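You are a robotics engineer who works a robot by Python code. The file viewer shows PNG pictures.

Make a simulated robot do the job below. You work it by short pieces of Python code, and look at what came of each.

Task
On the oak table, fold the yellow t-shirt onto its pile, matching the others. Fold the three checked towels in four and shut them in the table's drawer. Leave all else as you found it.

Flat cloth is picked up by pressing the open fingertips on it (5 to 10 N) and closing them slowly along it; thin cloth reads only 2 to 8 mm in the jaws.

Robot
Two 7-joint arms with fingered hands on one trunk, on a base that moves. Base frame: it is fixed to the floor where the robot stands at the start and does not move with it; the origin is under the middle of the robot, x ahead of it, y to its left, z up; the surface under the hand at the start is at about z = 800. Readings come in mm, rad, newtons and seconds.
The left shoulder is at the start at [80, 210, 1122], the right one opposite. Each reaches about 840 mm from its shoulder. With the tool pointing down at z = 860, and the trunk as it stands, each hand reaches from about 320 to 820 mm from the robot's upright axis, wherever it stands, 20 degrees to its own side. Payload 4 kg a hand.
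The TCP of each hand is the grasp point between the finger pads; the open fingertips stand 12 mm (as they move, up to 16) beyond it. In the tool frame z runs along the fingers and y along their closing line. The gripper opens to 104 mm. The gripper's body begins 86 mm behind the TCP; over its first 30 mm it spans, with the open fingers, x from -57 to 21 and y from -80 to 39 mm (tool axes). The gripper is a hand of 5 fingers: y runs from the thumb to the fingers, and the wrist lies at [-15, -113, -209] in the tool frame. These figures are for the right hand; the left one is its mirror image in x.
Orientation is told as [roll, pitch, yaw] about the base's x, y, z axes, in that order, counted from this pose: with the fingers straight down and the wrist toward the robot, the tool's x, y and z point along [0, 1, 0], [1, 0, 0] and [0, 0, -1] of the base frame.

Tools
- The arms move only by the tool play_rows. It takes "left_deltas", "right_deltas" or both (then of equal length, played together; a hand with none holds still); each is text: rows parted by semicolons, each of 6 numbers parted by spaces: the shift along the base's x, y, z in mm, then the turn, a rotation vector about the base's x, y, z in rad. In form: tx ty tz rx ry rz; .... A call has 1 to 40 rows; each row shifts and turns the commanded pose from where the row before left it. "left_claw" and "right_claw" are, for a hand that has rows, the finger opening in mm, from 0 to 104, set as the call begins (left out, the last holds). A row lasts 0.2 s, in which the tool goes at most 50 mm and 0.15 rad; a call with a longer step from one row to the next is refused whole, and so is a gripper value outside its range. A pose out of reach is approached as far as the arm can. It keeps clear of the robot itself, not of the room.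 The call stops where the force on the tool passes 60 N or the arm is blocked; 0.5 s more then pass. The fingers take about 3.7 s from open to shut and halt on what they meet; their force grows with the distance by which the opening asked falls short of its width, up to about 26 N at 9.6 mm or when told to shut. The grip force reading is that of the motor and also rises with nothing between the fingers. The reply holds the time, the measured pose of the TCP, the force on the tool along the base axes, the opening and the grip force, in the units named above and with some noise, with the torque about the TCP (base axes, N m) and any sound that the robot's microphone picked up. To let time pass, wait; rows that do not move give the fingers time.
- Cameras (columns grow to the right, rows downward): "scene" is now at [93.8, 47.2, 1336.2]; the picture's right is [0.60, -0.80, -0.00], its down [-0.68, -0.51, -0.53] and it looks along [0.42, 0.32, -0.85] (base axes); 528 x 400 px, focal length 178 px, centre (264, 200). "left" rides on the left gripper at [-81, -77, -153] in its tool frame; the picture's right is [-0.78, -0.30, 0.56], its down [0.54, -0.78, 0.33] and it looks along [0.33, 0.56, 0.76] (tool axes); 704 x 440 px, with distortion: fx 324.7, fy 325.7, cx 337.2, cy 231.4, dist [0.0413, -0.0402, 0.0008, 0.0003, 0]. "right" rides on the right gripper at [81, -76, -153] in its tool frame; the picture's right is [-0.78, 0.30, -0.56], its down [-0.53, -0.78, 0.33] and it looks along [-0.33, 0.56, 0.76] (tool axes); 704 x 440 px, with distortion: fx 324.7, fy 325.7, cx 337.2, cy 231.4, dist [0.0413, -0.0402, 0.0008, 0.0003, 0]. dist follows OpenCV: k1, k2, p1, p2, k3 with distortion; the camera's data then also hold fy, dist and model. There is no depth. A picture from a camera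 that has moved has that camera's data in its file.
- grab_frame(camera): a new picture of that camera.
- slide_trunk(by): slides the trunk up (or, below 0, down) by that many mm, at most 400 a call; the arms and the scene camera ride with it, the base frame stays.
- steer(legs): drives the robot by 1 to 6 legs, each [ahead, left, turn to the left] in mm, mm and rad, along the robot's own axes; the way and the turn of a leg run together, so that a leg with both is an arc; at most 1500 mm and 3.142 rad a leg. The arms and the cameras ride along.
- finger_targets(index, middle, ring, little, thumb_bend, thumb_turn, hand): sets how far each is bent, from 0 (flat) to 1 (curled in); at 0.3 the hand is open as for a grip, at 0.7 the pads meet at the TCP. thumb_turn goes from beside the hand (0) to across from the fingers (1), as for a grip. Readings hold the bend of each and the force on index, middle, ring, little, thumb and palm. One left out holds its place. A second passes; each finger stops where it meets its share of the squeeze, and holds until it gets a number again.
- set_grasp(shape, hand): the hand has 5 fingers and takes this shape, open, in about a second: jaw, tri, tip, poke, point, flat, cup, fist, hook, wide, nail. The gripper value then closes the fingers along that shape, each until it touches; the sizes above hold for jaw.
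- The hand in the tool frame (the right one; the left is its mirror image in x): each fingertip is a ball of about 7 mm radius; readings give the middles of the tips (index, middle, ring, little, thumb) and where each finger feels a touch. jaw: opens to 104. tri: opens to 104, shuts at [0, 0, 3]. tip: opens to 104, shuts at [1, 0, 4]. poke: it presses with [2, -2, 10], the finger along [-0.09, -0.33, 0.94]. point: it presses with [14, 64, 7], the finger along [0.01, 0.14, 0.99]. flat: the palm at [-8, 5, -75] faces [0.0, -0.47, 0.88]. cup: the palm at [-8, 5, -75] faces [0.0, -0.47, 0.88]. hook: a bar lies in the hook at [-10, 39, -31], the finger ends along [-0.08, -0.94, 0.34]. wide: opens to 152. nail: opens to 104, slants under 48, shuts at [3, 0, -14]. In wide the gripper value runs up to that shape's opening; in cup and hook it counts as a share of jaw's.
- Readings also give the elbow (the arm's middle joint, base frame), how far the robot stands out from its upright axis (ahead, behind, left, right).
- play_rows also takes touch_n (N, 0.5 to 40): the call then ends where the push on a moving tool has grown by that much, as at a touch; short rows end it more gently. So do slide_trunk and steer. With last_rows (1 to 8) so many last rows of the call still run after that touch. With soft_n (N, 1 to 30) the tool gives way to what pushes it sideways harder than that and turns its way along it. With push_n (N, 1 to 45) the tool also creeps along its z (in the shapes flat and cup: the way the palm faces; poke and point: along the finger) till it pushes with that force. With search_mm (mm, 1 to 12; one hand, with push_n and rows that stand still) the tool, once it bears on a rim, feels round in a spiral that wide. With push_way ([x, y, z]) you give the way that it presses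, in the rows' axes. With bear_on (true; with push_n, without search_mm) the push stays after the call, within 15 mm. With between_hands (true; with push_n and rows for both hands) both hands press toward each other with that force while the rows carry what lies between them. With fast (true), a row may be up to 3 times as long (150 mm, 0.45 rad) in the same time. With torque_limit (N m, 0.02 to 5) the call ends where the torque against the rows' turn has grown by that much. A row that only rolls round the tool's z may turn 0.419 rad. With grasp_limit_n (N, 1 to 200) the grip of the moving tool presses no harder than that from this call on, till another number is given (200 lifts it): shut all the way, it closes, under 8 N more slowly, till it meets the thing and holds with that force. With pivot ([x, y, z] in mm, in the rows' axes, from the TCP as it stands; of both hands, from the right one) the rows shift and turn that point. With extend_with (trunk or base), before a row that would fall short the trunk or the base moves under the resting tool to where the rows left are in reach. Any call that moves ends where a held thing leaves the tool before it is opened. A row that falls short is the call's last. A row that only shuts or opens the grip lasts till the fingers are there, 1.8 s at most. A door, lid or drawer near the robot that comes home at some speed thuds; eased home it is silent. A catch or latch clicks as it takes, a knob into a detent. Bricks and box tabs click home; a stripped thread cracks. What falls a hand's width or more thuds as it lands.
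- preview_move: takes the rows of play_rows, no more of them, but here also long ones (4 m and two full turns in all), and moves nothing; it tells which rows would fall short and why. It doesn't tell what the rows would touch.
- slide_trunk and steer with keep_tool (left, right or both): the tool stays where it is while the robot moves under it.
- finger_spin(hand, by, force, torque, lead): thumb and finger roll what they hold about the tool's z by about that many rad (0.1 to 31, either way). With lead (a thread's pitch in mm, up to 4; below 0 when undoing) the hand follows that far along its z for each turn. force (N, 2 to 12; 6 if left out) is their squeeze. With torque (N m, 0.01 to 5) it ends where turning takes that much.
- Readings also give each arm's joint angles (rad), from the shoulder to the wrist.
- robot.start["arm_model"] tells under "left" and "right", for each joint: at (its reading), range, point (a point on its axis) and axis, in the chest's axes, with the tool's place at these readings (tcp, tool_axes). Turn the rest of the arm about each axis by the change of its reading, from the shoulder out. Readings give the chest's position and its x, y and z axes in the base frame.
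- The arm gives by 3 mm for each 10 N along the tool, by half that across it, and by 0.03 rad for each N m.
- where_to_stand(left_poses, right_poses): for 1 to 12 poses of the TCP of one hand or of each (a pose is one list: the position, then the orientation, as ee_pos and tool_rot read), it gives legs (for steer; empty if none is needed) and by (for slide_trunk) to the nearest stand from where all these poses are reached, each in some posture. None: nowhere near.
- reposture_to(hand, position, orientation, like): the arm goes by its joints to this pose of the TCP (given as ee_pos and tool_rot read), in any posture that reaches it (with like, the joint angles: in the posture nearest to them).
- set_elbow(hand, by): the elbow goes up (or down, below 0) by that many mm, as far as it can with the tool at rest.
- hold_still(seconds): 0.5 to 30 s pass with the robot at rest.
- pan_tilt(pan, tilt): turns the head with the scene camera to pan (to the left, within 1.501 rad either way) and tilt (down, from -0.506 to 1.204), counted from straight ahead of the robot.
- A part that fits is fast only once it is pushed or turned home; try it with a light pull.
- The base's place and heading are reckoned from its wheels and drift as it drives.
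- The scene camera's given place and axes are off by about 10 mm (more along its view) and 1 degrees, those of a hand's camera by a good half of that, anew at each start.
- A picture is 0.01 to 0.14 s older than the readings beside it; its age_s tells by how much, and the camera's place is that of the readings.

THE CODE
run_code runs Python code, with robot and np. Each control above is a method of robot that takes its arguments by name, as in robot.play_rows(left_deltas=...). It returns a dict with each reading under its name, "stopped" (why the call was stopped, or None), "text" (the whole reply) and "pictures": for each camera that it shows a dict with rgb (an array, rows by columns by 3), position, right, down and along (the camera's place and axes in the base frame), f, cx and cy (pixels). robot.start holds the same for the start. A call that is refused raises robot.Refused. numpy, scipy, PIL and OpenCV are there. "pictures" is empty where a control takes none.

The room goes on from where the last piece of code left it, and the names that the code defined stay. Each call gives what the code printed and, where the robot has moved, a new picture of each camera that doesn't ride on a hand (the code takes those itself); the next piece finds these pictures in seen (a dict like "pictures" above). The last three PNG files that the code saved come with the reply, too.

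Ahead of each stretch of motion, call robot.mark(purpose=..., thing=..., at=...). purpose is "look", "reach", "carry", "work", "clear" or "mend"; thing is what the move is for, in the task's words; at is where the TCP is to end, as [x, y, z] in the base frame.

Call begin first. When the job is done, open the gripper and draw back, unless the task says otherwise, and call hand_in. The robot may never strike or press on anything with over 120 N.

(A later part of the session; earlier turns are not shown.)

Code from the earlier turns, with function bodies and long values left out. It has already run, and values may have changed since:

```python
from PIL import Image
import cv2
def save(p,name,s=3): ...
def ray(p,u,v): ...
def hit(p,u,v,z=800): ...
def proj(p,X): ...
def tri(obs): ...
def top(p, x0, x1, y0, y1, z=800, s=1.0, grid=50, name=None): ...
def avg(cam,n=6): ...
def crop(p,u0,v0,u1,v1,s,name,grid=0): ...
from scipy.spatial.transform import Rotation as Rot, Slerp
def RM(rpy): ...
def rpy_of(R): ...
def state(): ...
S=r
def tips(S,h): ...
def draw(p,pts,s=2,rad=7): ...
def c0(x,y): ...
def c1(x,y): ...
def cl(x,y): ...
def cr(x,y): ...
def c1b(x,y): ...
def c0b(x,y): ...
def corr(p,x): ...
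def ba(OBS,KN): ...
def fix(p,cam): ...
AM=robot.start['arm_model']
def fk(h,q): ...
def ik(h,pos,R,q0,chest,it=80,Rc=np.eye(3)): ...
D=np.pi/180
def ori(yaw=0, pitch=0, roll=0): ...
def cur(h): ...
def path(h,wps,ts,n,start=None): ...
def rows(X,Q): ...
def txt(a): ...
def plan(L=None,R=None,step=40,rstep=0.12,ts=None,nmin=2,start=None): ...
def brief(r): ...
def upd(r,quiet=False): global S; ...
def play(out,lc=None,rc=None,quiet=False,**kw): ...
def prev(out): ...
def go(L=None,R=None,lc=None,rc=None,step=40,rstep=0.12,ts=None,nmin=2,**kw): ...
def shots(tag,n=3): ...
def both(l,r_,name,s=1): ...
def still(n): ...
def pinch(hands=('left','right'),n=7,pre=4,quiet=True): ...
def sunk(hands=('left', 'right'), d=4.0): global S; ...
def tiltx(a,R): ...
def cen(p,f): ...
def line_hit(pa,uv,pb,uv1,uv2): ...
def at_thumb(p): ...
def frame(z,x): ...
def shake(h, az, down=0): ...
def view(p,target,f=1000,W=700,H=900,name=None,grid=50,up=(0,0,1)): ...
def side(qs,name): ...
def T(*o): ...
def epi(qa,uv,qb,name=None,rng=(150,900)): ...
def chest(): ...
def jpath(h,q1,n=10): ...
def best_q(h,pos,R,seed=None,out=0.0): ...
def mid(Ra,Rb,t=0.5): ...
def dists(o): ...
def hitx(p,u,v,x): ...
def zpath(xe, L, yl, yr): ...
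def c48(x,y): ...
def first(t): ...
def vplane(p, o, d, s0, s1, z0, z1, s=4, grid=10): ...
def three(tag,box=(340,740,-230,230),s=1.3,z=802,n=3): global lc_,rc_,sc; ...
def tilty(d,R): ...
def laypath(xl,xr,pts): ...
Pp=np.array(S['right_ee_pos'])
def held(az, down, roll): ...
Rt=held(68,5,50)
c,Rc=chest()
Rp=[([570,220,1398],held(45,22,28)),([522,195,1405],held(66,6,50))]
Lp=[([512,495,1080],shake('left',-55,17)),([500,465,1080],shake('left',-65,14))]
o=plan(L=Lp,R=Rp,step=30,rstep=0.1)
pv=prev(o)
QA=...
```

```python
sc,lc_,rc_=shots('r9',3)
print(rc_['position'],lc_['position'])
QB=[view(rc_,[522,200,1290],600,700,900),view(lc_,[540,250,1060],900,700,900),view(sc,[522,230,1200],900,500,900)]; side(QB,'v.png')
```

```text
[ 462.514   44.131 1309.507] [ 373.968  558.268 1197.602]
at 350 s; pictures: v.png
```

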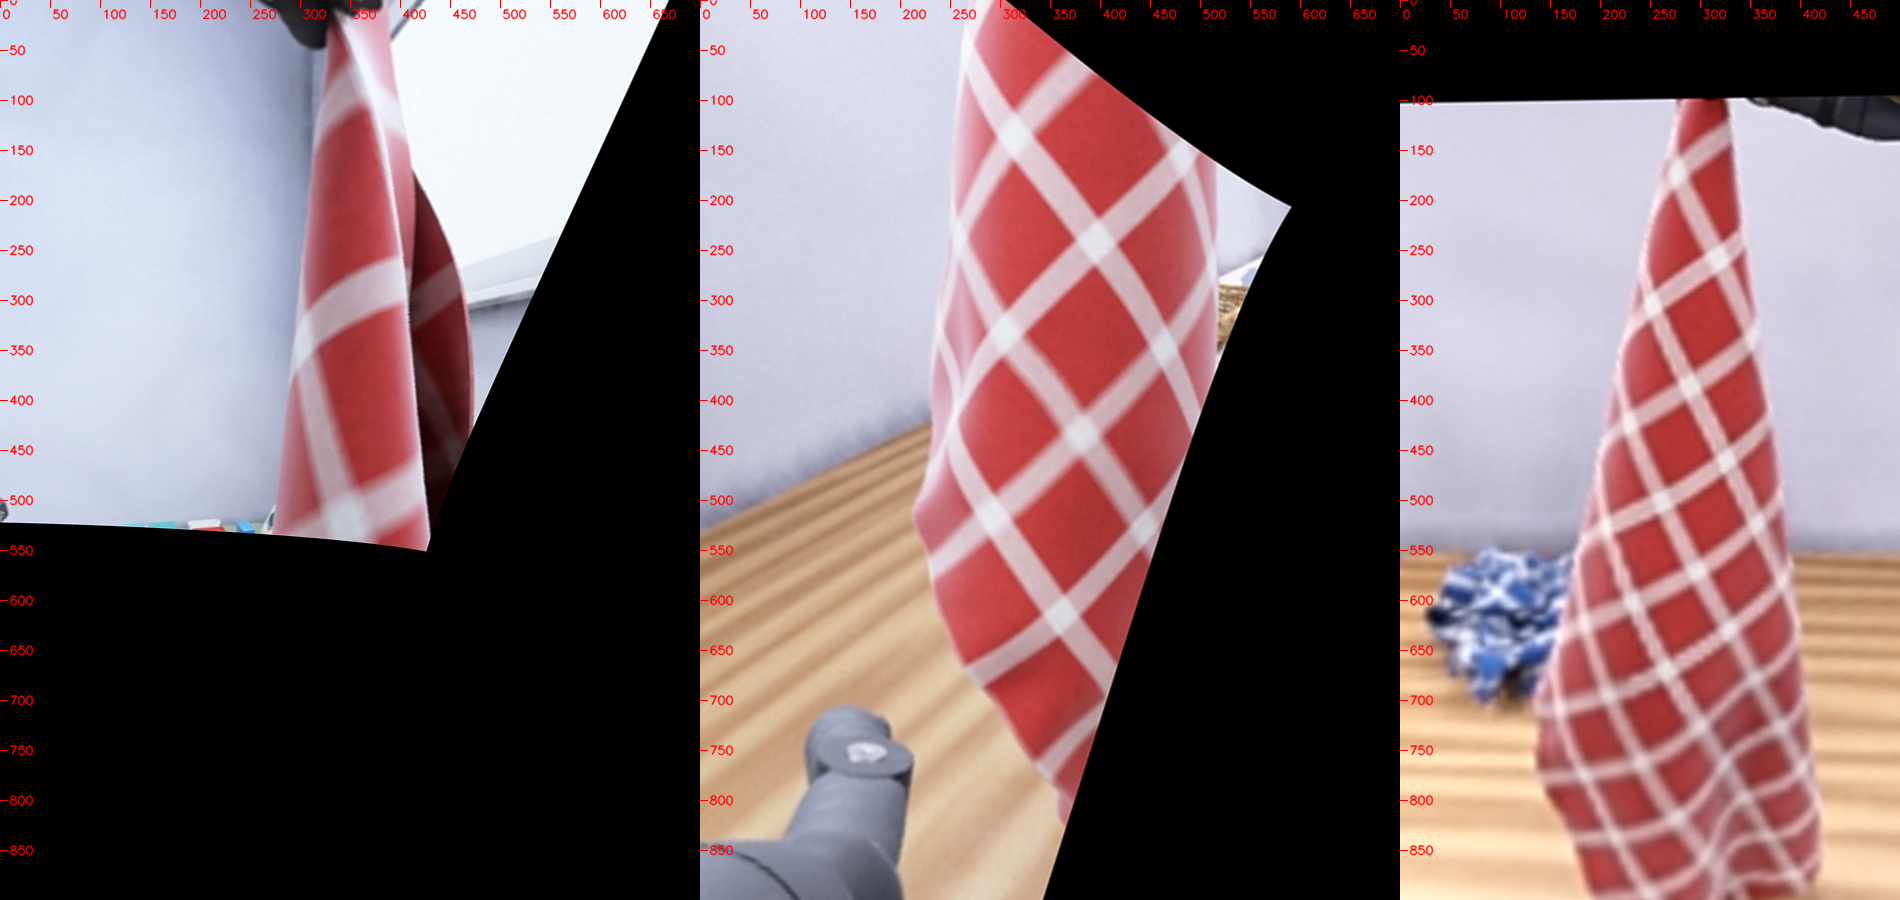

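```python
Pp=np.array(S['right_ee_pos'])
for uv in ((330,802),(415,803),(465,760),(550,745),(570,710),(232,610),(225,540)):
    o,d=ray(QA[0],*uv); print(uv,[(lambda X:(X.round().tolist(),round(np.linalg.norm(X-Pp))))(o+d*(z-o[2])/d[2]) for z in (802,850,900)])
for pa,pb in (((225,545),(220,565)),((240,630),(255,640)),((290,610),(315,592)),((255,545),(262,527))):
    X=T((QA[0],*pa),(QA[1],*pb)); print('   r',np.linalg.norm(X-Pp).round(),(X-Pp).round())
view(sc,[520,220,850],2200,900,700,'s.png')
```

```text
(330, 802) [([493.0, 253.0, 802.0], 606), ([457.0, 252.0, 850.0], 561), ([420.0, 250.0, 900.0], 517)]
(415, 803) [([493.0, 196.0, 802.0], 603), ([457.0, 199.0, 850.0], 558), ([420.0, 202.0, 900.0], 515)]
(465, 760) [([529.0, 160.0, 802.0], 603), ([490.0, 166.0, 850.0], 556), ([450.0, 172.0, 900.0], 510)]
(550, 745) [([543.0, 99.0, 802.0], 610), ([503.0, 110.0, 850.0], 561), ([462.0, 120.0, 900.0], 513)]
(570, 710) [([575.0, 81.0, 802.0], 616), ([533.0, 92.0, 850.0], 564), ([489.0, 105.0, 900.0], 514)]
(232, 610) [([675.0, 338.0, 802.0], 638), ([626.0, 329.0, 850.0], 580), ([574.0, 321.0, 900.0], 522)]
(225, 540) [([762.0, 353.0, 802.0], 667), ([706.0, 343.0, 850.0], 603), ([647.0, 334.0, 900.0], 538)]
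[ 543.7  314.  1012.1] [21.7, 21.7]
   r 410.0 [  22.  119. -392.]
[529.2 304.3 958.1] [23.2, 23.2]
   r 459.0 [   7.  109. -446.]
[509.5 272.6 984.2] [15.9, 15.9]
   r 427.0 [ -13.   77. -420.]
[ 526.6  294.1 1028.8] [23.0, 23.0]
   r 388.0 [   5.   99. -376.]
at 350 s; pictures: s.png
```

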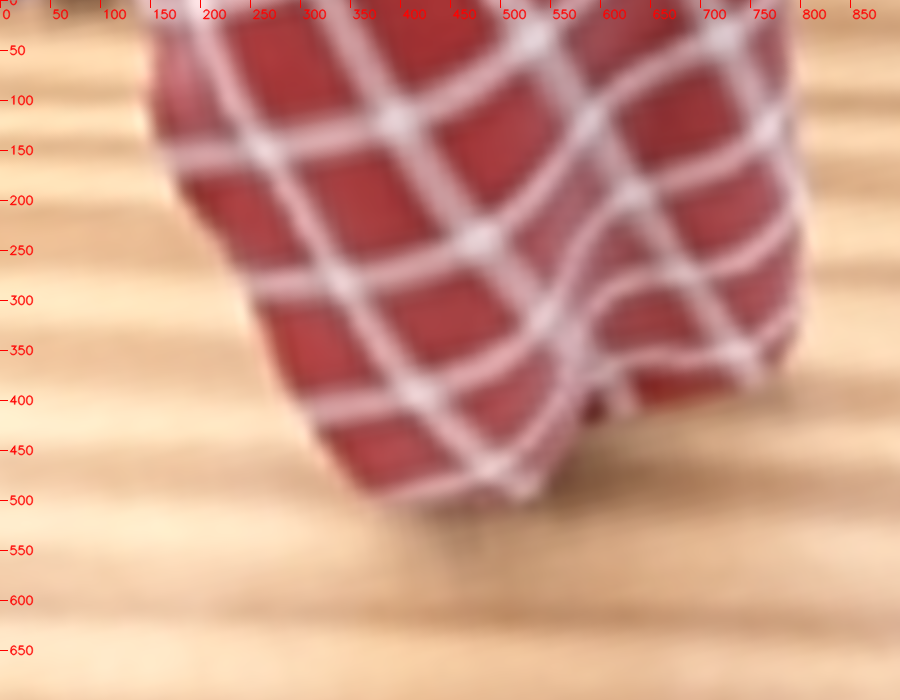

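```python
robot.mark(purpose='work',thing='red checked towel',at=[470,175,1478])
Rp=[([505,190,1470],held(72,6,54)),([465,175,1478],held(92,8,60))]
o=plan(R=Rp,step=30,rstep=0.1); pv=prev(o)
c,Rc=chest(); q=np.array(S['right_joint angles']); print(q)
for p,Rm in Rp:
    q,e,er,pt=ik('right',p,Rm,q,c,Rc=Rc); print(q.round(2),round(e,1),pt[3].round(),pt[5].round())
if 'every row is in reach' in pv['text']:
    play(o)
    upd(robot.hold_still(seconds=2),True)
    sc,lc_,rc_=shots('r10',3); both(lc_,rc_,'both.png')
    tg=[470,220,1130]
    QA=[view(sc,tg,900,700,900),view(lc_,tg,600,700,900)]; side(QA,'v.png')
```

```text
preview 8 rows: right hand would fall short: row 5, 6, 7 (row 5: joint 4 at its end (1 is at the shoulder); short by 8.0 mm and 0.087 rad; no clear posture reaches the last pose from here; it does with the base 100.0 mm ahead and 0.0 to the left; it does with the tool turned by [0.14, -0.07, -0.506] rad about the base axes; with extend_with the robot looks for a place from which the rows are in reach)
right fingertips at the last pose, as now bent (base frame): [[455.0, 178.0, 1473.0], [470.0, 177.0, 1488.0], [478.0, 179.0, 1502.0], [484.0, 169.0, 1518.0], [461.0, 173.0, 1482.0]]
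[ 0.087  1.536 -0.037  0.667  1.95  -1.506 -1.859]
[ 0.08  1.87 -0.03  0.22  1.99 -1.68 -1.98] 0.2 [ 284.  -25. 1273.] [ 534.  -44. 1438.]
[ 0.06  2.   -0.5   0.05  2.55 -1.99 -2.05] 40.7 [ 272.  -27. 1312.] [ 531.  -26. 1464.]
at 350 s; pictures: scene
```

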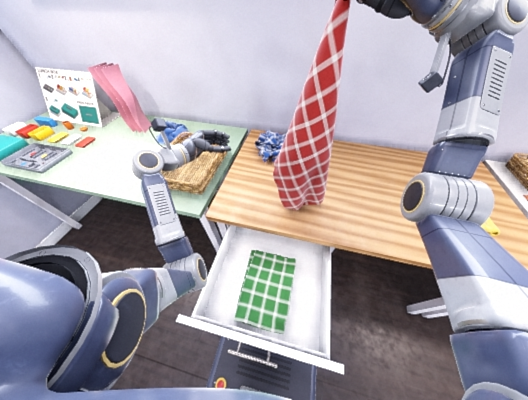

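```python
robot.mark(purpose='work',thing='red checked towel',at=[522,195,1480])
r=upd(robot.slide_trunk(by=75))
upd(robot.hold_still(seconds=2),True)
sc,lc_,rc_=shots('r10',3); both(lc_,rc_,'both.png')
tg=[520,230,1140]
QA=[view(sc,tg,1000,700,900),view(lc_,tg,600,700,900),view(rc_,[522,200,1365],600,450,900)]; side(QA,'v.png')
```

```text
t=351.5 stopped=None
 l: p=[500.3, 466.0, 1154.8] rot=[-1.321, 0.002, 0.433] F=[-0.1, -0.2, -1.5] w=42.1 g=0.0 ff=[0.0, 0.0, 0.0, 0.0, 0.0, 0.0] elb=[114.0, 467.0, 1009.0]
 r: p=[522.3, 195.3, 1479.2] rot=[-1.436, -0.691, 2.634] F=[0.1, -0.1, -3.1] w=0.0 g=25.6 ff=[0.1, 0.0, 0.1, 0.0, 0.0, 0.0] elb=[288.0, -31.0, 1249.0]
 base=[-89.2, 208.8, -0.004] chest=[-85.0, 211.8, 1279.4]
at 354 s; pictures: scene, both.png, v.png
```

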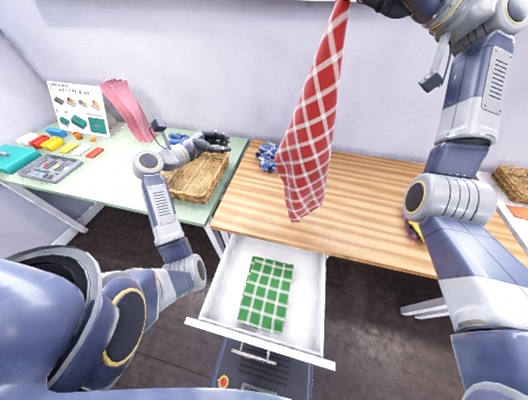

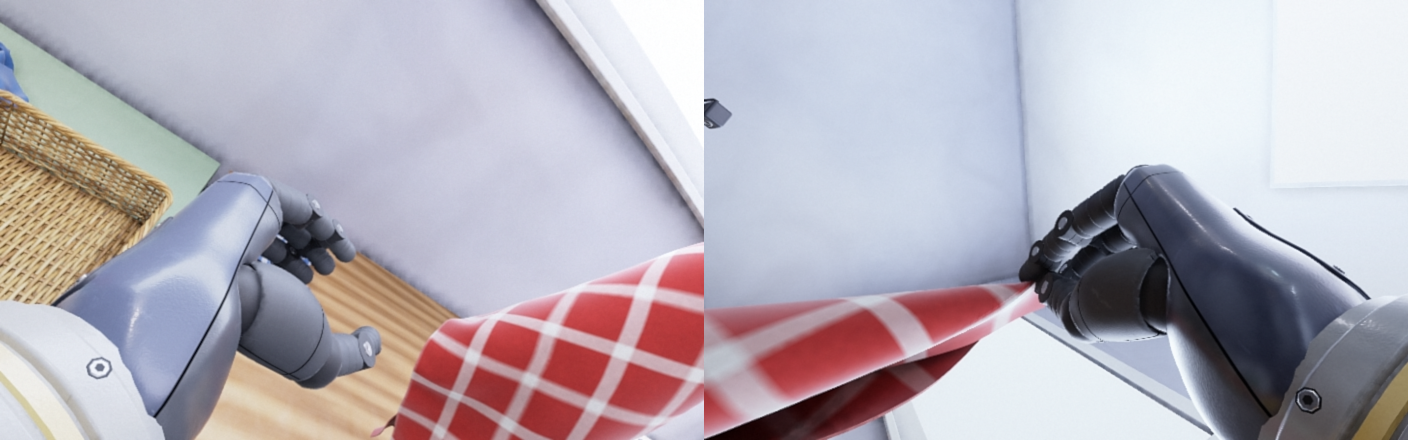

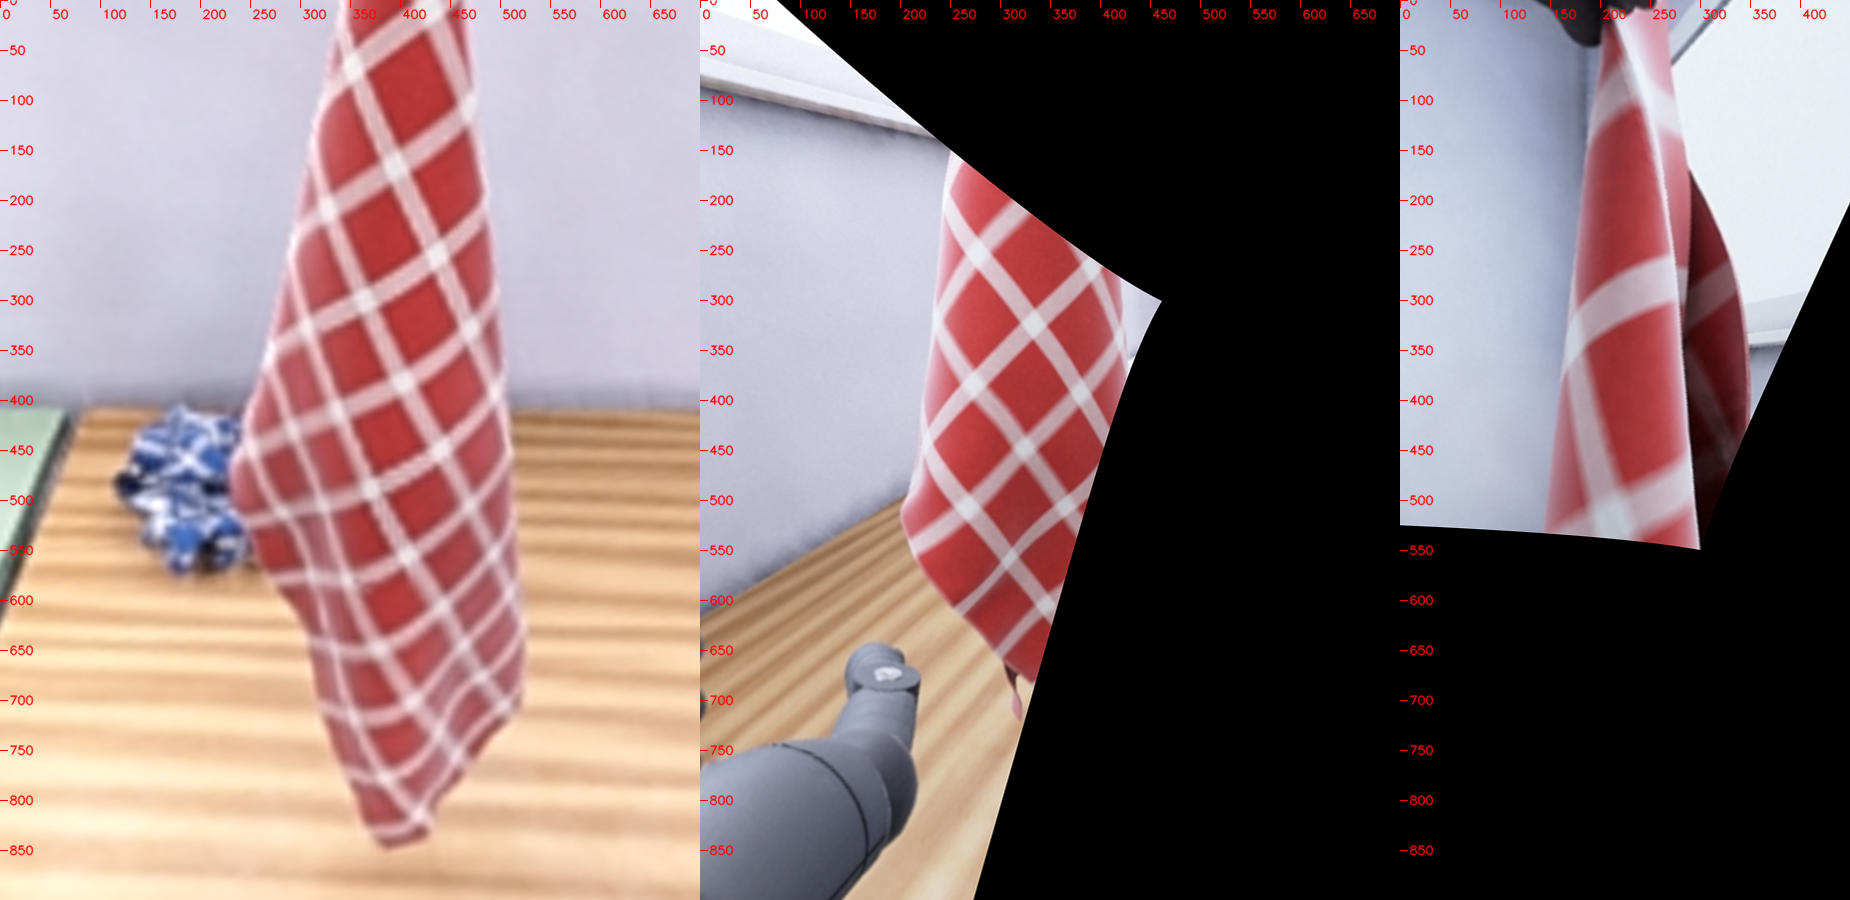

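```python
c,Rc=chest(); q0=np.array(S['right_joint angles']); lim=np.array(AM['right']['range']); print(q0)
rng=np.random.default_rng(0); res=[]
for i in range(60000):
    q=np.array([rng.uniform(-0.6,0.6),rng.uniform(1.0,2.0),rng.uniform(-1.2,0.8),rng.uniform(0.3,1.8),rng.uniform(0.3,2.75),rng.uniform(-1.9,-0.6),rng.uniform(-2.9,-1.2)])
    p,R,pts,_=fk('right',q); p=Rc@p+c; R=Rc@R; x=R[:,0]
    az=np.degrees(np.arctan2(x[1],x[0]))%360; hz=np.hypot(x[0],x[1])
    if az>250 and hz>0.5 and x[2]<0.3 and p[2]>1350 and p[0]>440 and p[1]>100: res.append((az,hz,p,R,q,(Rc@pts.T).T+c))
res.sort(key=lambda t:-t[0]); print(len(res))
for az,hz,p,R,q,pt in res[::max(1,len(res)//25)]: print(round(az),round(hz,2),p.round(),'z',R[:,2].round(2),'x',R[:,0].round(2),q.round(2),pt[5].round())
```

```text
[ 0.099  1.536 -0.068  0.67   1.981 -1.496 -1.861]
2247
360 0.56 [ 558.  435. 1656.] z [0.78 0.36 0.52] x [ 0.56 -0.   -0.83] [-0.56  1.94  0.09  0.36  0.92 -0.65 -2.83] [ 421.  255. 1582.]
349 0.54 [ 576.  382. 1673.] z [0.84 0.17 0.51] x [ 0.53 -0.1  -0.84] [-0.58  1.92  0.18  0.5   0.45 -0.64 -2.53] [ 402.  236. 1599.]
342 0.67 [ 544.  186. 1675.] z [ 0.75 -0.04  0.66] x [ 0.64 -0.21 -0.74] [-0.16  1.62 -0.11  1.21  0.59 -0.78 -2.25] [ 357.   87. 1563.]
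335 0.61 [ 513.  300. 1616.] z [0.78 0.49 0.39] x [ 0.56 -0.26 -0.79] [-0.1   1.78 -0.29  0.99  1.17 -1.14 -2.44] [ 374.  107. 1600.]
330 0.78 [ 543.  446. 1430.] z [0.71 0.56 0.42] x [ 0.68 -0.39 -0.63] [-0.31  1.41 -0.49  1.02  0.98 -0.81 -2.7 ] [ 404.  252. 1425.]
325 0.75 [ 480.  377. 1437.] z [ 0.56  0.83 -0.  ] x [ 0.61 -0.42 -0.67] [-0.33  1.63 -0.1   0.92  1.01 -1.65 -2.79] [ 415.  168. 1533.]
323 0.5 [ 632.  201. 1607.] z [0.91 0.02 0.41] x [ 0.4  -0.3  -0.87] [-0.25  1.71  0.07  0.88  0.49 -0.94 -2.39] [ 423.   93. 1567.]
320 0.8 [ 500.  281. 1480.] z [0.78 0.33 0.53] x [ 0.61 -0.52 -0.6 ] [-0.22  1.24 -0.2   1.6   0.57 -1.15 -2.51] [ 318.  130. 1448.]
317 0.84 [ 580.  224. 1465.] z [0.79 0.52 0.34] x [ 0.61 -0.58 -0.54] [ 0.09  1.48 -0.35  1.18  1.11 -1.23 -2.81] [ 416.   53. 1491.]
314 0.64 [ 451.  420. 1440.] z [0.75 0.66 0.03] x [ 0.44 -0.46 -0.77] [-0.41  1.53 -0.25  1.17  0.86 -1.46 -2.35] [ 343.  222. 1517.]
311 0.59 [ 490.  239. 1449.] z [0.92 0.27 0.29] x [ 0.39 -0.45 -0.81] [ 0.4   1.55 -0.84  1.69  1.02 -0.92 -1.74] [ 302.   93. 1459.]
309 1.0 [ 489.  381. 1360.] z [ 0.77  0.61 -0.19] x [ 0.63 -0.78  0.05] [-0.26  1.73 -0.85  1.06  0.9  -1.64 -2.73] [ 331.  284. 1510.]
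306 1.0 [ 569.  205. 1355.] z [0.72 0.55 0.42] x [ 0.59 -0.81  0.04] [ 0.42  1.31 -0.93  1.58  0.81 -0.89 -2.82] [ 367.   77. 1369.]
304 1.0 [ 496.  371. 1499.] z [0.82 0.56 0.11] x [ 0.55 -0.83  0.05] [-0.45  1.79 -0.45  0.97  0.4  -1.64 -2.87] [ 302.  265. 1588.]
302 0.92 [ 527.  208. 1366.] z [0.86 0.33 0.39] x [ 0.48 -0.79 -0.38] [-0.25  1.   -0.03  1.74  0.37 -1.38 -2.86] [ 320.   91. 1385.]
299 0.89 [ 586.  156. 1608.] z [0.8  0.1  0.59] x [ 0.43 -0.78 -0.45] [ 0.4   1.96 -0.96  1.18  1.01 -0.77 -2.12] [ 364.   77. 1569.]
296 0.93 [ 486.  149. 1561.] z [0.79 0.13 0.6 ] x [ 0.41 -0.83 -0.37] [ 0.24  1.58 -0.52  1.68  0.58 -1.31 -2.28] [ 263.   73. 1522.]
294 1.0 [ 460.  104. 1487.] z [0.87 0.39 0.29] x [ 0.41 -0.91  0.02] [ 0.16  1.53 -0.24  1.74  0.64 -1.89 -2.88] [ 241.   24. 1534.]
291 0.99 [ 460.  210. 1678.] z [0.55 0.32 0.77] x [ 0.36 -0.92  0.12] [ 0.14  1.87 -0.64  1.44  0.47 -1.16 -2.6 ] [ 253.  133. 1586.]
289 0.52 [ 701.  132. 1394.] z [ 0.93 -0.21  0.3 ] x [ 0.16 -0.49 -0.85] [ 0.13  1.37 -0.63  1.07  0.46 -0.69 -1.84] [ 467.   87. 1393.]
286 1.0 [ 493.  214. 1440.] z [0.96 0.28 0.04] x [ 0.27 -0.96  0.09] [ 0.05  1.78 -0.77  1.41  0.75 -1.83 -2.5 ] [ 281.  179. 1544.]
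282 0.91 [ 530.  187. 1500.] z [ 0.97  0.23 -0.06] x [ 0.19 -0.89 -0.42] [ 0.07  1.9  -0.55  1.05  0.95 -1.71 -2.36] [ 340.  106. 1621.]
277 0.74 [ 518.  217. 1583.] z [ 0.97 -0.08  0.22] x [ 0.09 -0.74 -0.67] [-0.07  1.95 -0.61  1.12  0.59 -1.51 -1.9 ] [ 288.  169. 1627.]
271 0.83 [ 535.  148. 1505.] z [ 0.99  0.08 -0.08] x [ 0.02 -0.83 -0.55] [-0.18  1.81 -0.08  1.07  0.34 -1.89 -2.43] [ 339.   83. 1624.]
264 0.57 [ 606.  269. 1525.] z [ 0.99  0.08 -0.12] x [-0.06 -0.57 -0.82] [-0.37  1.98 -0.05  0.5   0.31 -1.37 -2.16] [ 415.  169. 1626.]
252 0.75 [ 537.  274. 1366.] z [ 0.76  0.29 -0.58] x [-0.23 -0.72 -0.66] [-0.25  1.76 -0.2   0.66  0.78 -1.82 -2.13] [ 451.  152. 1552.]
at 354 s; pictures: none, as the robot has not moved
```

```python
robot.mark(purpose='mend',thing='red checked towel',at=[675,-125,1010])
Rp=[([535,205,1330],held(55,28,28)),([530,215,1170],ori(45,40)),([515,222,1020],ori(40,22))]
o=plan(R=Rp,step=38,rstep=0.12); pv=prev(o)
if 'every row is in reach' in pv['text']:
    play(o)
    r=upd(robot.steer(legs=[[38,-345,0.004],[127,0,0]]))
    sc,lc_,rc_=shots('r11',3); both(lc_,rc_,'both.png'); top(sc,330,900,-330,450,803,1.5,50,'top.png')
```

```text
preview 17 rows: every row is in reach
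right fingertips at the last pose, as now bent (base frame): [[514.0, 233.0, 1019.0], [522.0, 213.0, 1019.0], [532.0, 200.0, 1020.0], [540.0, 187.0, 1032.0], [518.0, 223.0, 1024.0]]
t=358.7 stopped=None
 l: p=[499.7, 466.3, 1155.0] rot=[-1.323, 0.002, 0.433] F=[-0.2, -1.0, -1.2] w=42.1 g=0.0 ff=[0.0, 0.1, 0.0, 0.0, 0.0, 0.0] elb=[114.0, 467.0, 1009.0]
 r: p=[514.2, 221.6, 1020.3] rot=[-0.002, -0.384, 0.695] F=[0.2, 0.6, 1.4] w=0.0 g=26.0 ff=[0.1, 0.0, 0.0, 0.0, 0.0, 0.1] elb=[150.0, -36.0, 1028.0]
 base=[-89.2, 208.8, -0.004] chest=[-85.6, 212.1, 1279.6]
t=362.6 stopped=None
 l: p=[668.4, 128.0, 1155.1] rot=[-1.321, 0.002, 0.442] F=[-0.3, -2.1, -1.6] w=42.1 g=0.1 ff=[0.0, 0.0, 0.0, 0.1, 0.0, 0.0] elb=[283.0, 126.0, 1009.0]
 r: p=[685.4, -116.2, 1020.3] rot=[0.003, -0.384, 0.702] F=[-0.7, -0.1, -1.4] w=0.0 g=26.1 ff=[0.0, 0.0, 0.0, 0.0, 0.0, 0.0] elb=[323.0, -377.0, 1028.0]
 base=[82.7, -128.2, 0.004] chest=[85.5, -131.1, 1279.6]
at 363 s; pictures: scene, both.png, top.png
```

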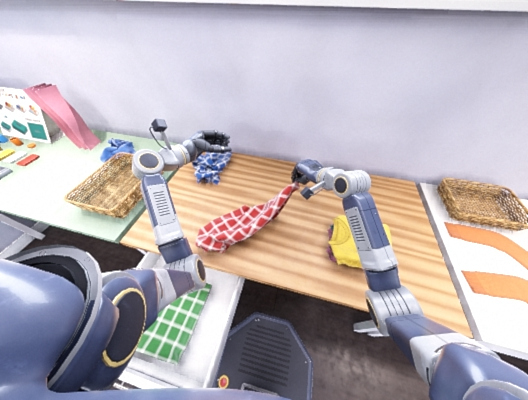

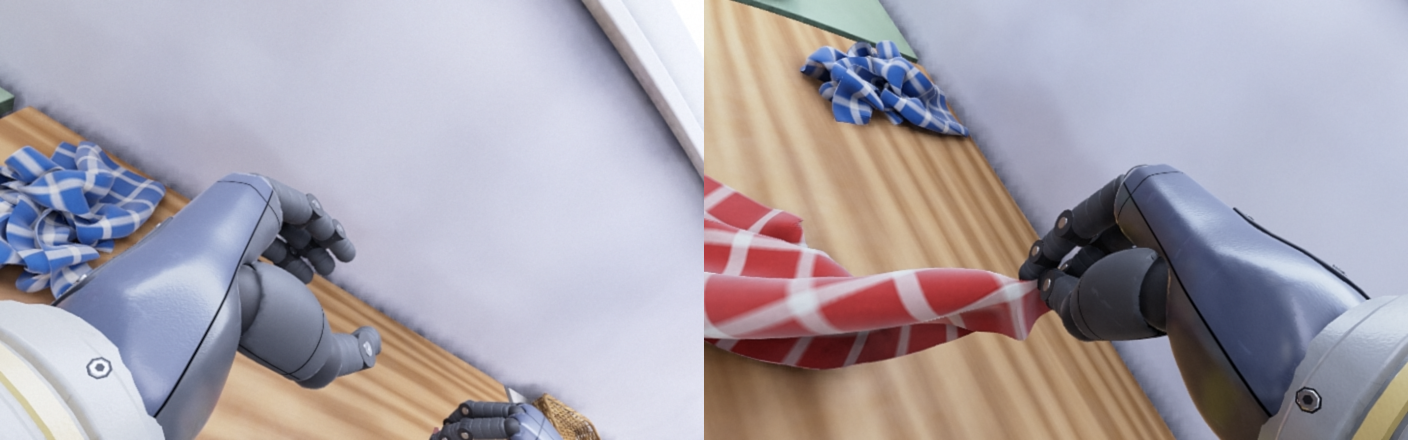

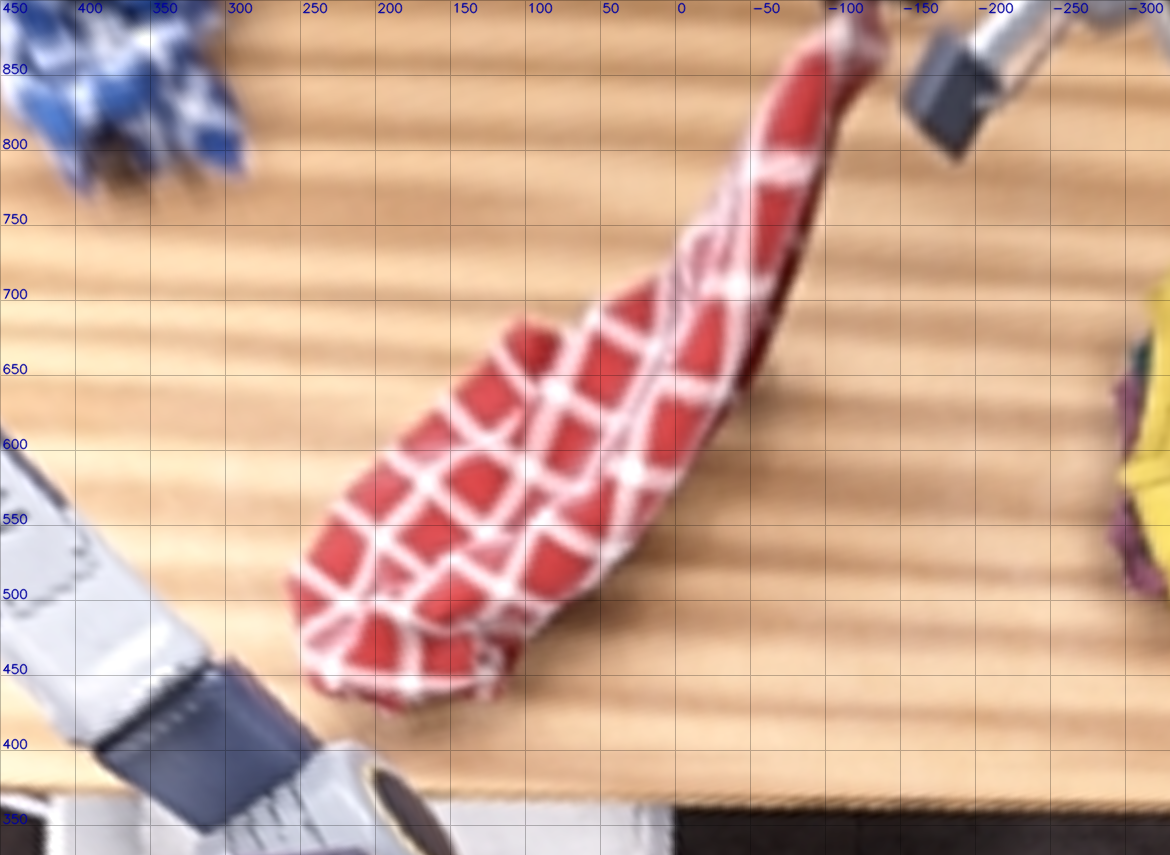

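```python
robot.mark(purpose='mend',thing='red checked towel',at=[715,-165,816])
Rp=[([705,-150,930],ori(38,12)),([718,-170,850],ori(35,4)),([718,-170,818],ori(35,1))]
o=plan(R=Rp,step=30); pv=prev(o)
if 'every row is in reach' in pv['text']:
    play(o,quiet=True)
    upd(robot.play_rows(right_deltas=still(2),right_claw=46),True)
    o=plan(R=[([716,-176,850],ori(30,2)),([705,-185,885],ori(15,4))],step=26)
    play(o)
    sc,lc_,rc_=shots('r12',4); both(lc_,rc_,'both.png')
    a=top(rc_,560,800,-240,0,803,3,20); b=top(sc,560,800,-240,0,803,3,20)
    Image.fromarray(np.hstack([a,b])).save('top.png')
```

```text
preview 8 rows: every row is in reach
right fingertips at the last pose, as now bent (base frame): [[718.0, -159.0, 814.0], [725.0, -180.0, 817.0], [734.0, -193.0, 818.0], [744.0, -204.0, 830.0], [724.0, -167.0, 821.0]]
t=367.8 stopped=None
 l: p=[668.4, 128.3, 1154.9] rot=[-1.323, 0.002, 0.442] F=[0.0, -1.5, -1.3] w=42.1 g=0.1 ff=[0.0, 0.0, 0.0, 0.0, 0.0, 0.0] elb=[282.0, 126.0, 1009.0]
 r: p=[705.2, -184.8, 885.5] rot=[0.0, -0.072, 0.262] F=[0.6, 0.7, -1.9] w=46.1 g=0.1 ff=[0.1, 0.0, 0.0, 0.1, 0.1, 0.0] elb=[320.0, -367.0, 1025.0]
 base=[82.7, -128.2, 0.004] chest=[85.3, -131.0, 1279.6]
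at 368 s; pictures: scene, both.png, top.png
```

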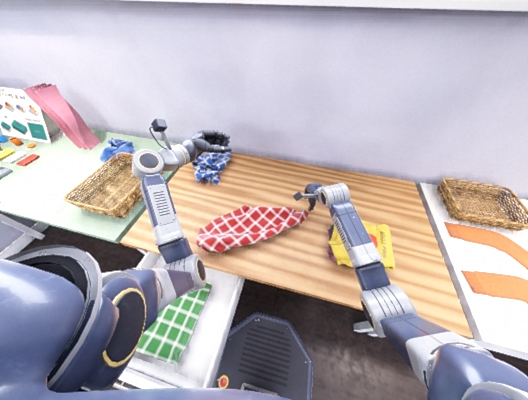

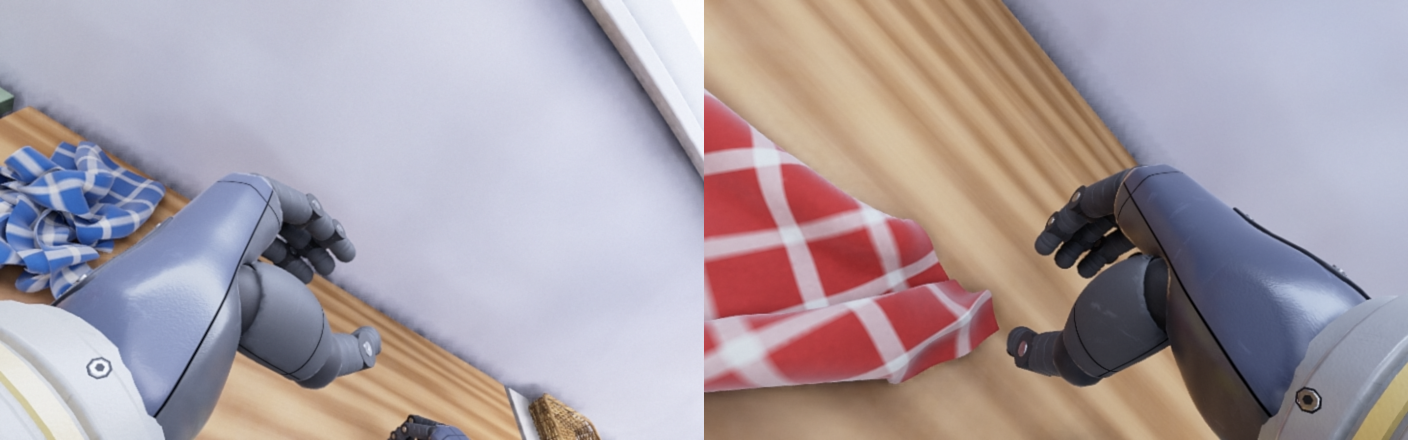

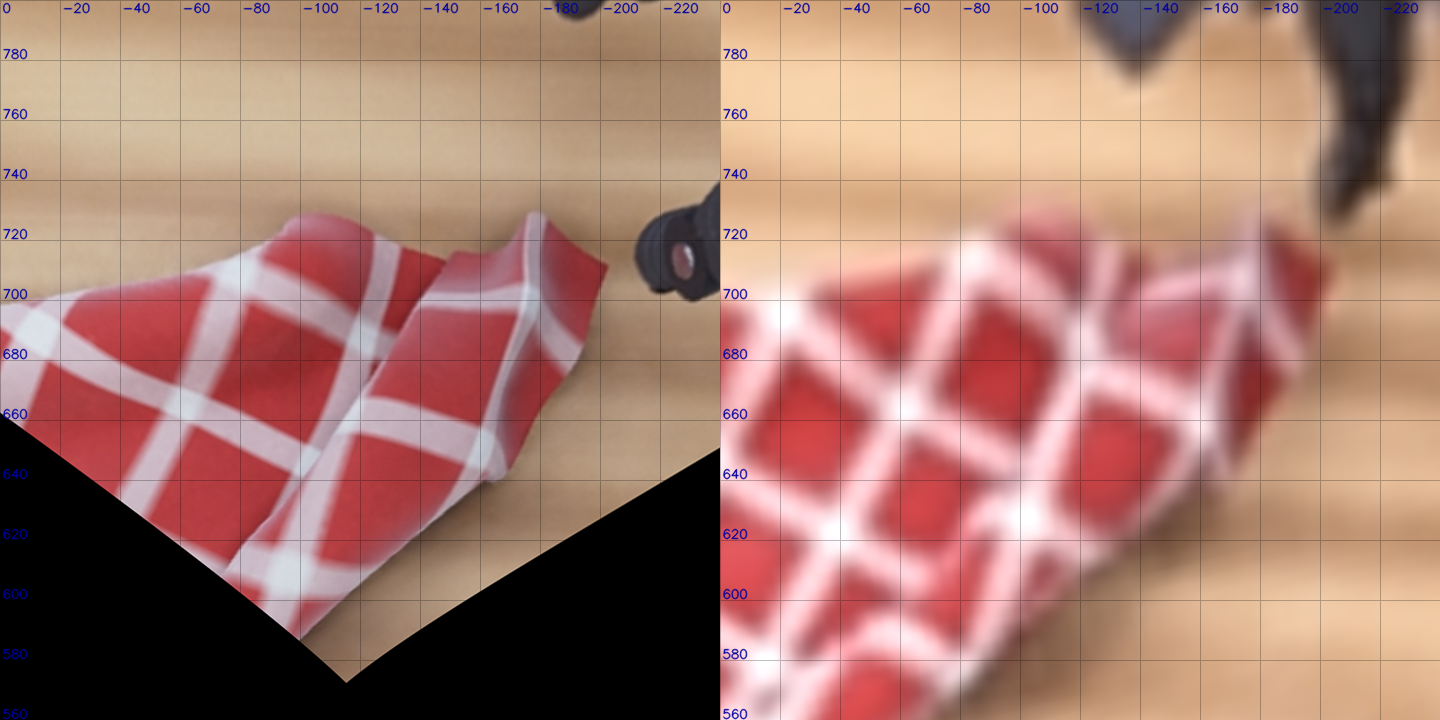

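```python
robot.mark(purpose='reach',thing='red checked towel',at=[692,-179,813])
o=plan(R=[([694,-180,850],ori(-8,2)),([692,-179,820],ori(-12,1))],step=24); pv=prev(o)
if 'every row is in reach' in pv['text']:
    play(o,None,38,quiet=True)
    r=upd(robot.play_rows(right_deltas=still(6),push_n=9))
    sc0,lc0,rc0=shots('r13b',2)
    im=top(rc0,620,760,-240,-100,803,5,10)
    for t in tips(S,'right'): cv2.circle(im,(int((-100-t[1])*5),int((760-t[0])*5)),35,(0,0,255),1)
    Image.fromarray(im).save('top.png')
```

```text
preview 5 rows: every row is in reach
right fingertips at the last pose, as now bent (base frame): [[722.0, -180.0, 816.0], [719.0, -196.0, 816.0], [716.0, -212.0, 820.0], [714.0, -228.0, 832.0], [661.0, -173.0, 816.0]]
t=370.8 stopped=None
 l: p=[667.6, 128.4, 1155.0] rot=[-1.323, 0.002, 0.442] F=[0.0, -1.9, -1.4] w=42.1 g=0.0 ff=[0.0, 0.0, 0.0, 0.1, 0.0, 0.1] elb=[283.0, 126.0, 1009.0]
 r: p=[692.5, -178.5, 812.4] rot=[-0.002, -0.016, -0.211] F=[-2.6, 0.5, 9.4] w=38.2 g=0.1 ff=[0.0, 0.0, 0.0, 0.0, 0.0, 0.0] elb=[320.0, -332.0, 1024.0]
 base=[82.7, -128.2, 0.004] chest=[83.7, -130.8, 1279.7]
at 371 s; pictures: scene, top.png
```

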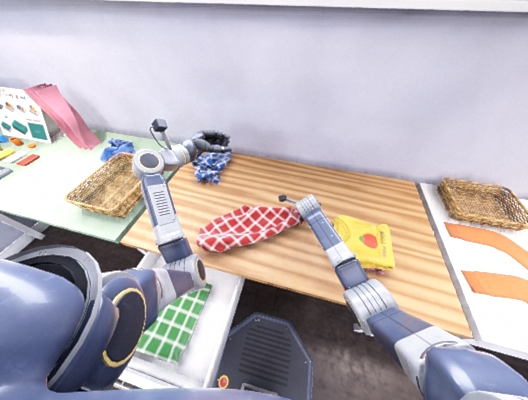

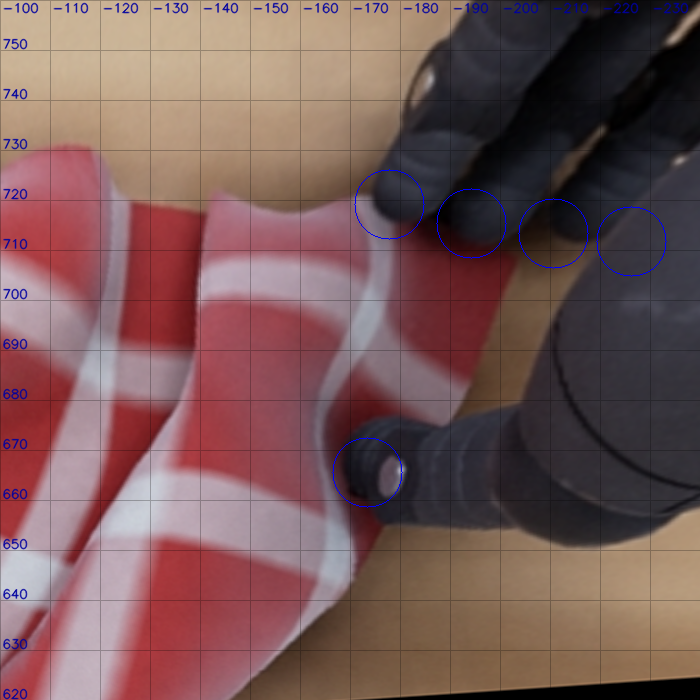

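```python
r=upd(robot.play_rows(right_deltas=still(2),right_claw=0,push_n=9),True); sunk(('right',))
robot.mark(purpose='work',thing='red checked towel',at=[720,-90,1475])
o=plan(R=[([692,-177,835],ori(-12,2)),([692,-170,885],ori(-8,8))],step=20)
r=play(o)
sc0,lc0,rc0=shots('r14b',1)
if r['right_grasp_force']>15:
    o=plan(R=[([700,-135,1150],ori(15,32)),([720,-90,1475],ori(35,58))],step=40); pv=prev(o)
    if 'every row is in reach' in pv['text']:
        play(o); upd(robot.hold_still(seconds=2),True)
sc,lc_,rc_=shots('r15b',3); both(rc0,rc_,'both.png')
tg=[720,-70,1150]
QA=[view(sc,tg,1000,600,900),view(lc_,tg,550,650,900),view(rc_,np.array(S['right_ee_pos'])-[0,0,90],600,550,900)]; side(QA,'v.png')
```

```text
t=374.9 stopped=None
 l: p=[668.2, 128.5, 1155.0] rot=[-1.323, 0.002, 0.442] F=[-0.4, -2.0, -2.0] w=42.1 g=0.0 ff=[0.1, 0.1, 0.1, 0.0, 0.0, 0.0] elb=[283.0, 126.0, 1009.0]
 r: p=[690.9, -171.2, 884.6] rot=[0.0, -0.133, -0.141] F=[-0.8, -0.6, 0.7] w=0.0 g=25.7 ff=[0.1, 0.1, 0.0, 0.1, 0.0, 0.0] elb=[308.0, -339.0, 1017.0]
 base=[82.7, -128.2, 0.004] chest=[85.0, -130.7, 1279.6]
preview 17 rows: every row is in reach
right fingertips at the last pose, as now bent (base frame): [[721.0, -80.0, 1475.0], [730.0, -95.0, 1475.0], [736.0, -112.0, 1474.0], [737.0, -131.0, 1483.0], [720.0, -92.0, 1469.0]]
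t=379.6 stopped=None
 l: p=[668.3, 128.4, 1154.9] rot=[-1.323, 0.002, 0.442] F=[-0.2, -1.9, -2.0] w=42.1 g=0.1 ff=[0.0, 0.0, 0.1, 0.1, 0.0, 0.1] elb=[283.0, 126.0, 1009.0]
 r: p=[719.9, -90.0, 1474.5] rot=[0.002, -1.016, 0.611] F=[-0.7, 0.5, -2.3] w=0.0 g=26.2 ff=[0.0, 0.0, 0.1, 0.0, 0.0, 0.0] elb=[457.0, -341.0, 1216.0]
 base=[82.7, -128.2, 0.004] chest=[85.6, -130.8, 1279.2]
at 382 s; pictures: scene, both.png, v.png
```

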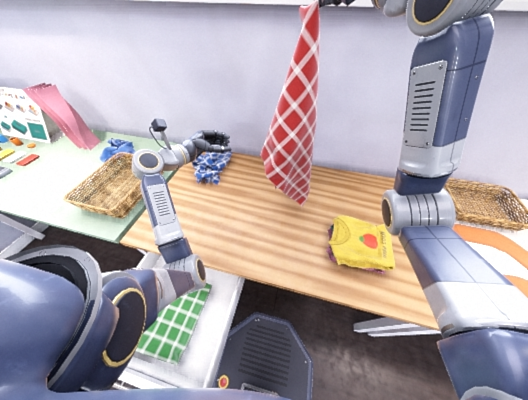

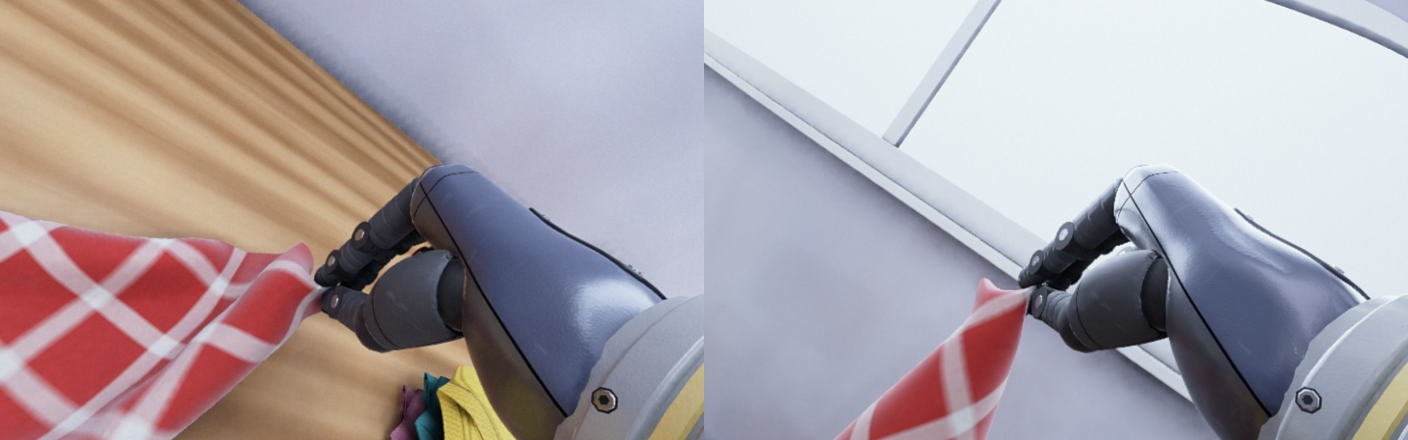

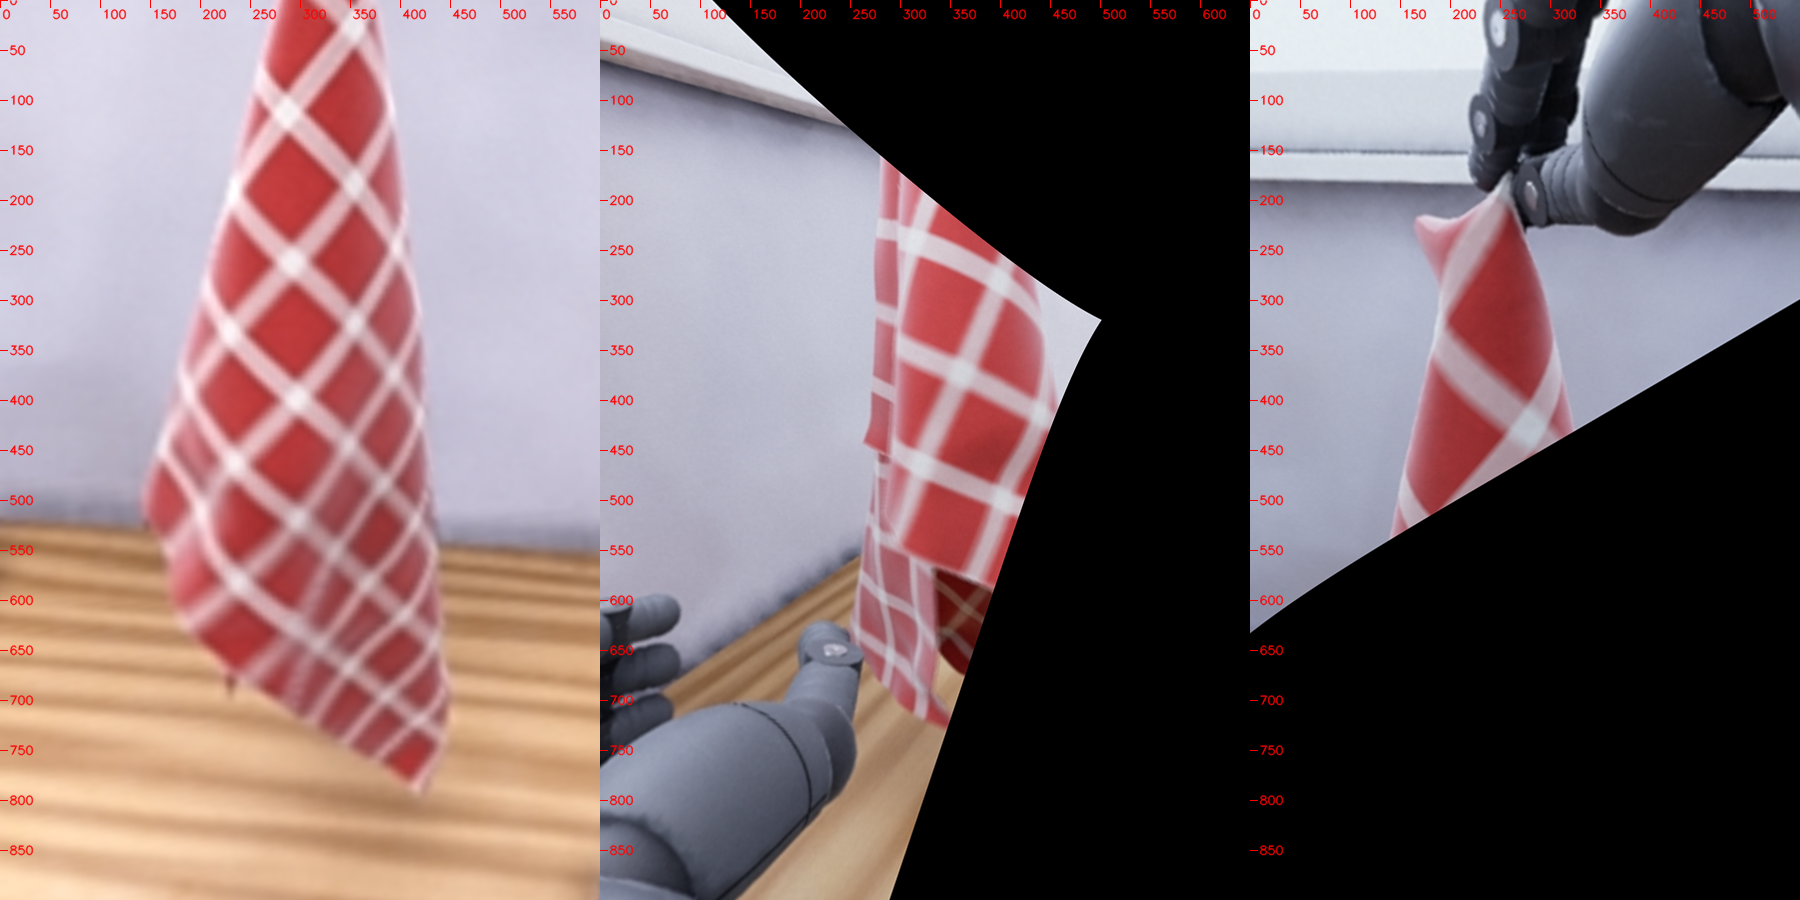

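```python
Pp=np.array(S['right_ee_pos'])
def onsphere(q,u,v,C,r):
    o,d=ray(q,u,v); d=d/np.linalg.norm(d); b=d@(o-C); disc=b*b-((o-C)@(o-C)-r*r)
    return [] if disc<0 else [(o+d*(-b+s*np.sqrt(disc))).round() for s in (-1,1)]
q=view(lc_,[770,-70,1160],1100,900,900,'v.png')
for r_ in (335,345,355,365): print(r_,onsphere(QA[1],265,443,Pp,r_))
print(lc_['position'])
```

```text
335 [array([ 625.,  113., 1226.]), array([ 773.,  -75., 1144.])]
345 [array([ 611.,  132., 1234.]), array([ 788.,  -93., 1136.])]
355 [array([ 598.,  148., 1241.]), array([ 800., -109., 1129.])]
365 [array([ 587.,  162., 1247.]), array([ 812., -124., 1123.])]
[ 541.601  219.448 1272.001]
at 382 s; pictures: v.png
```

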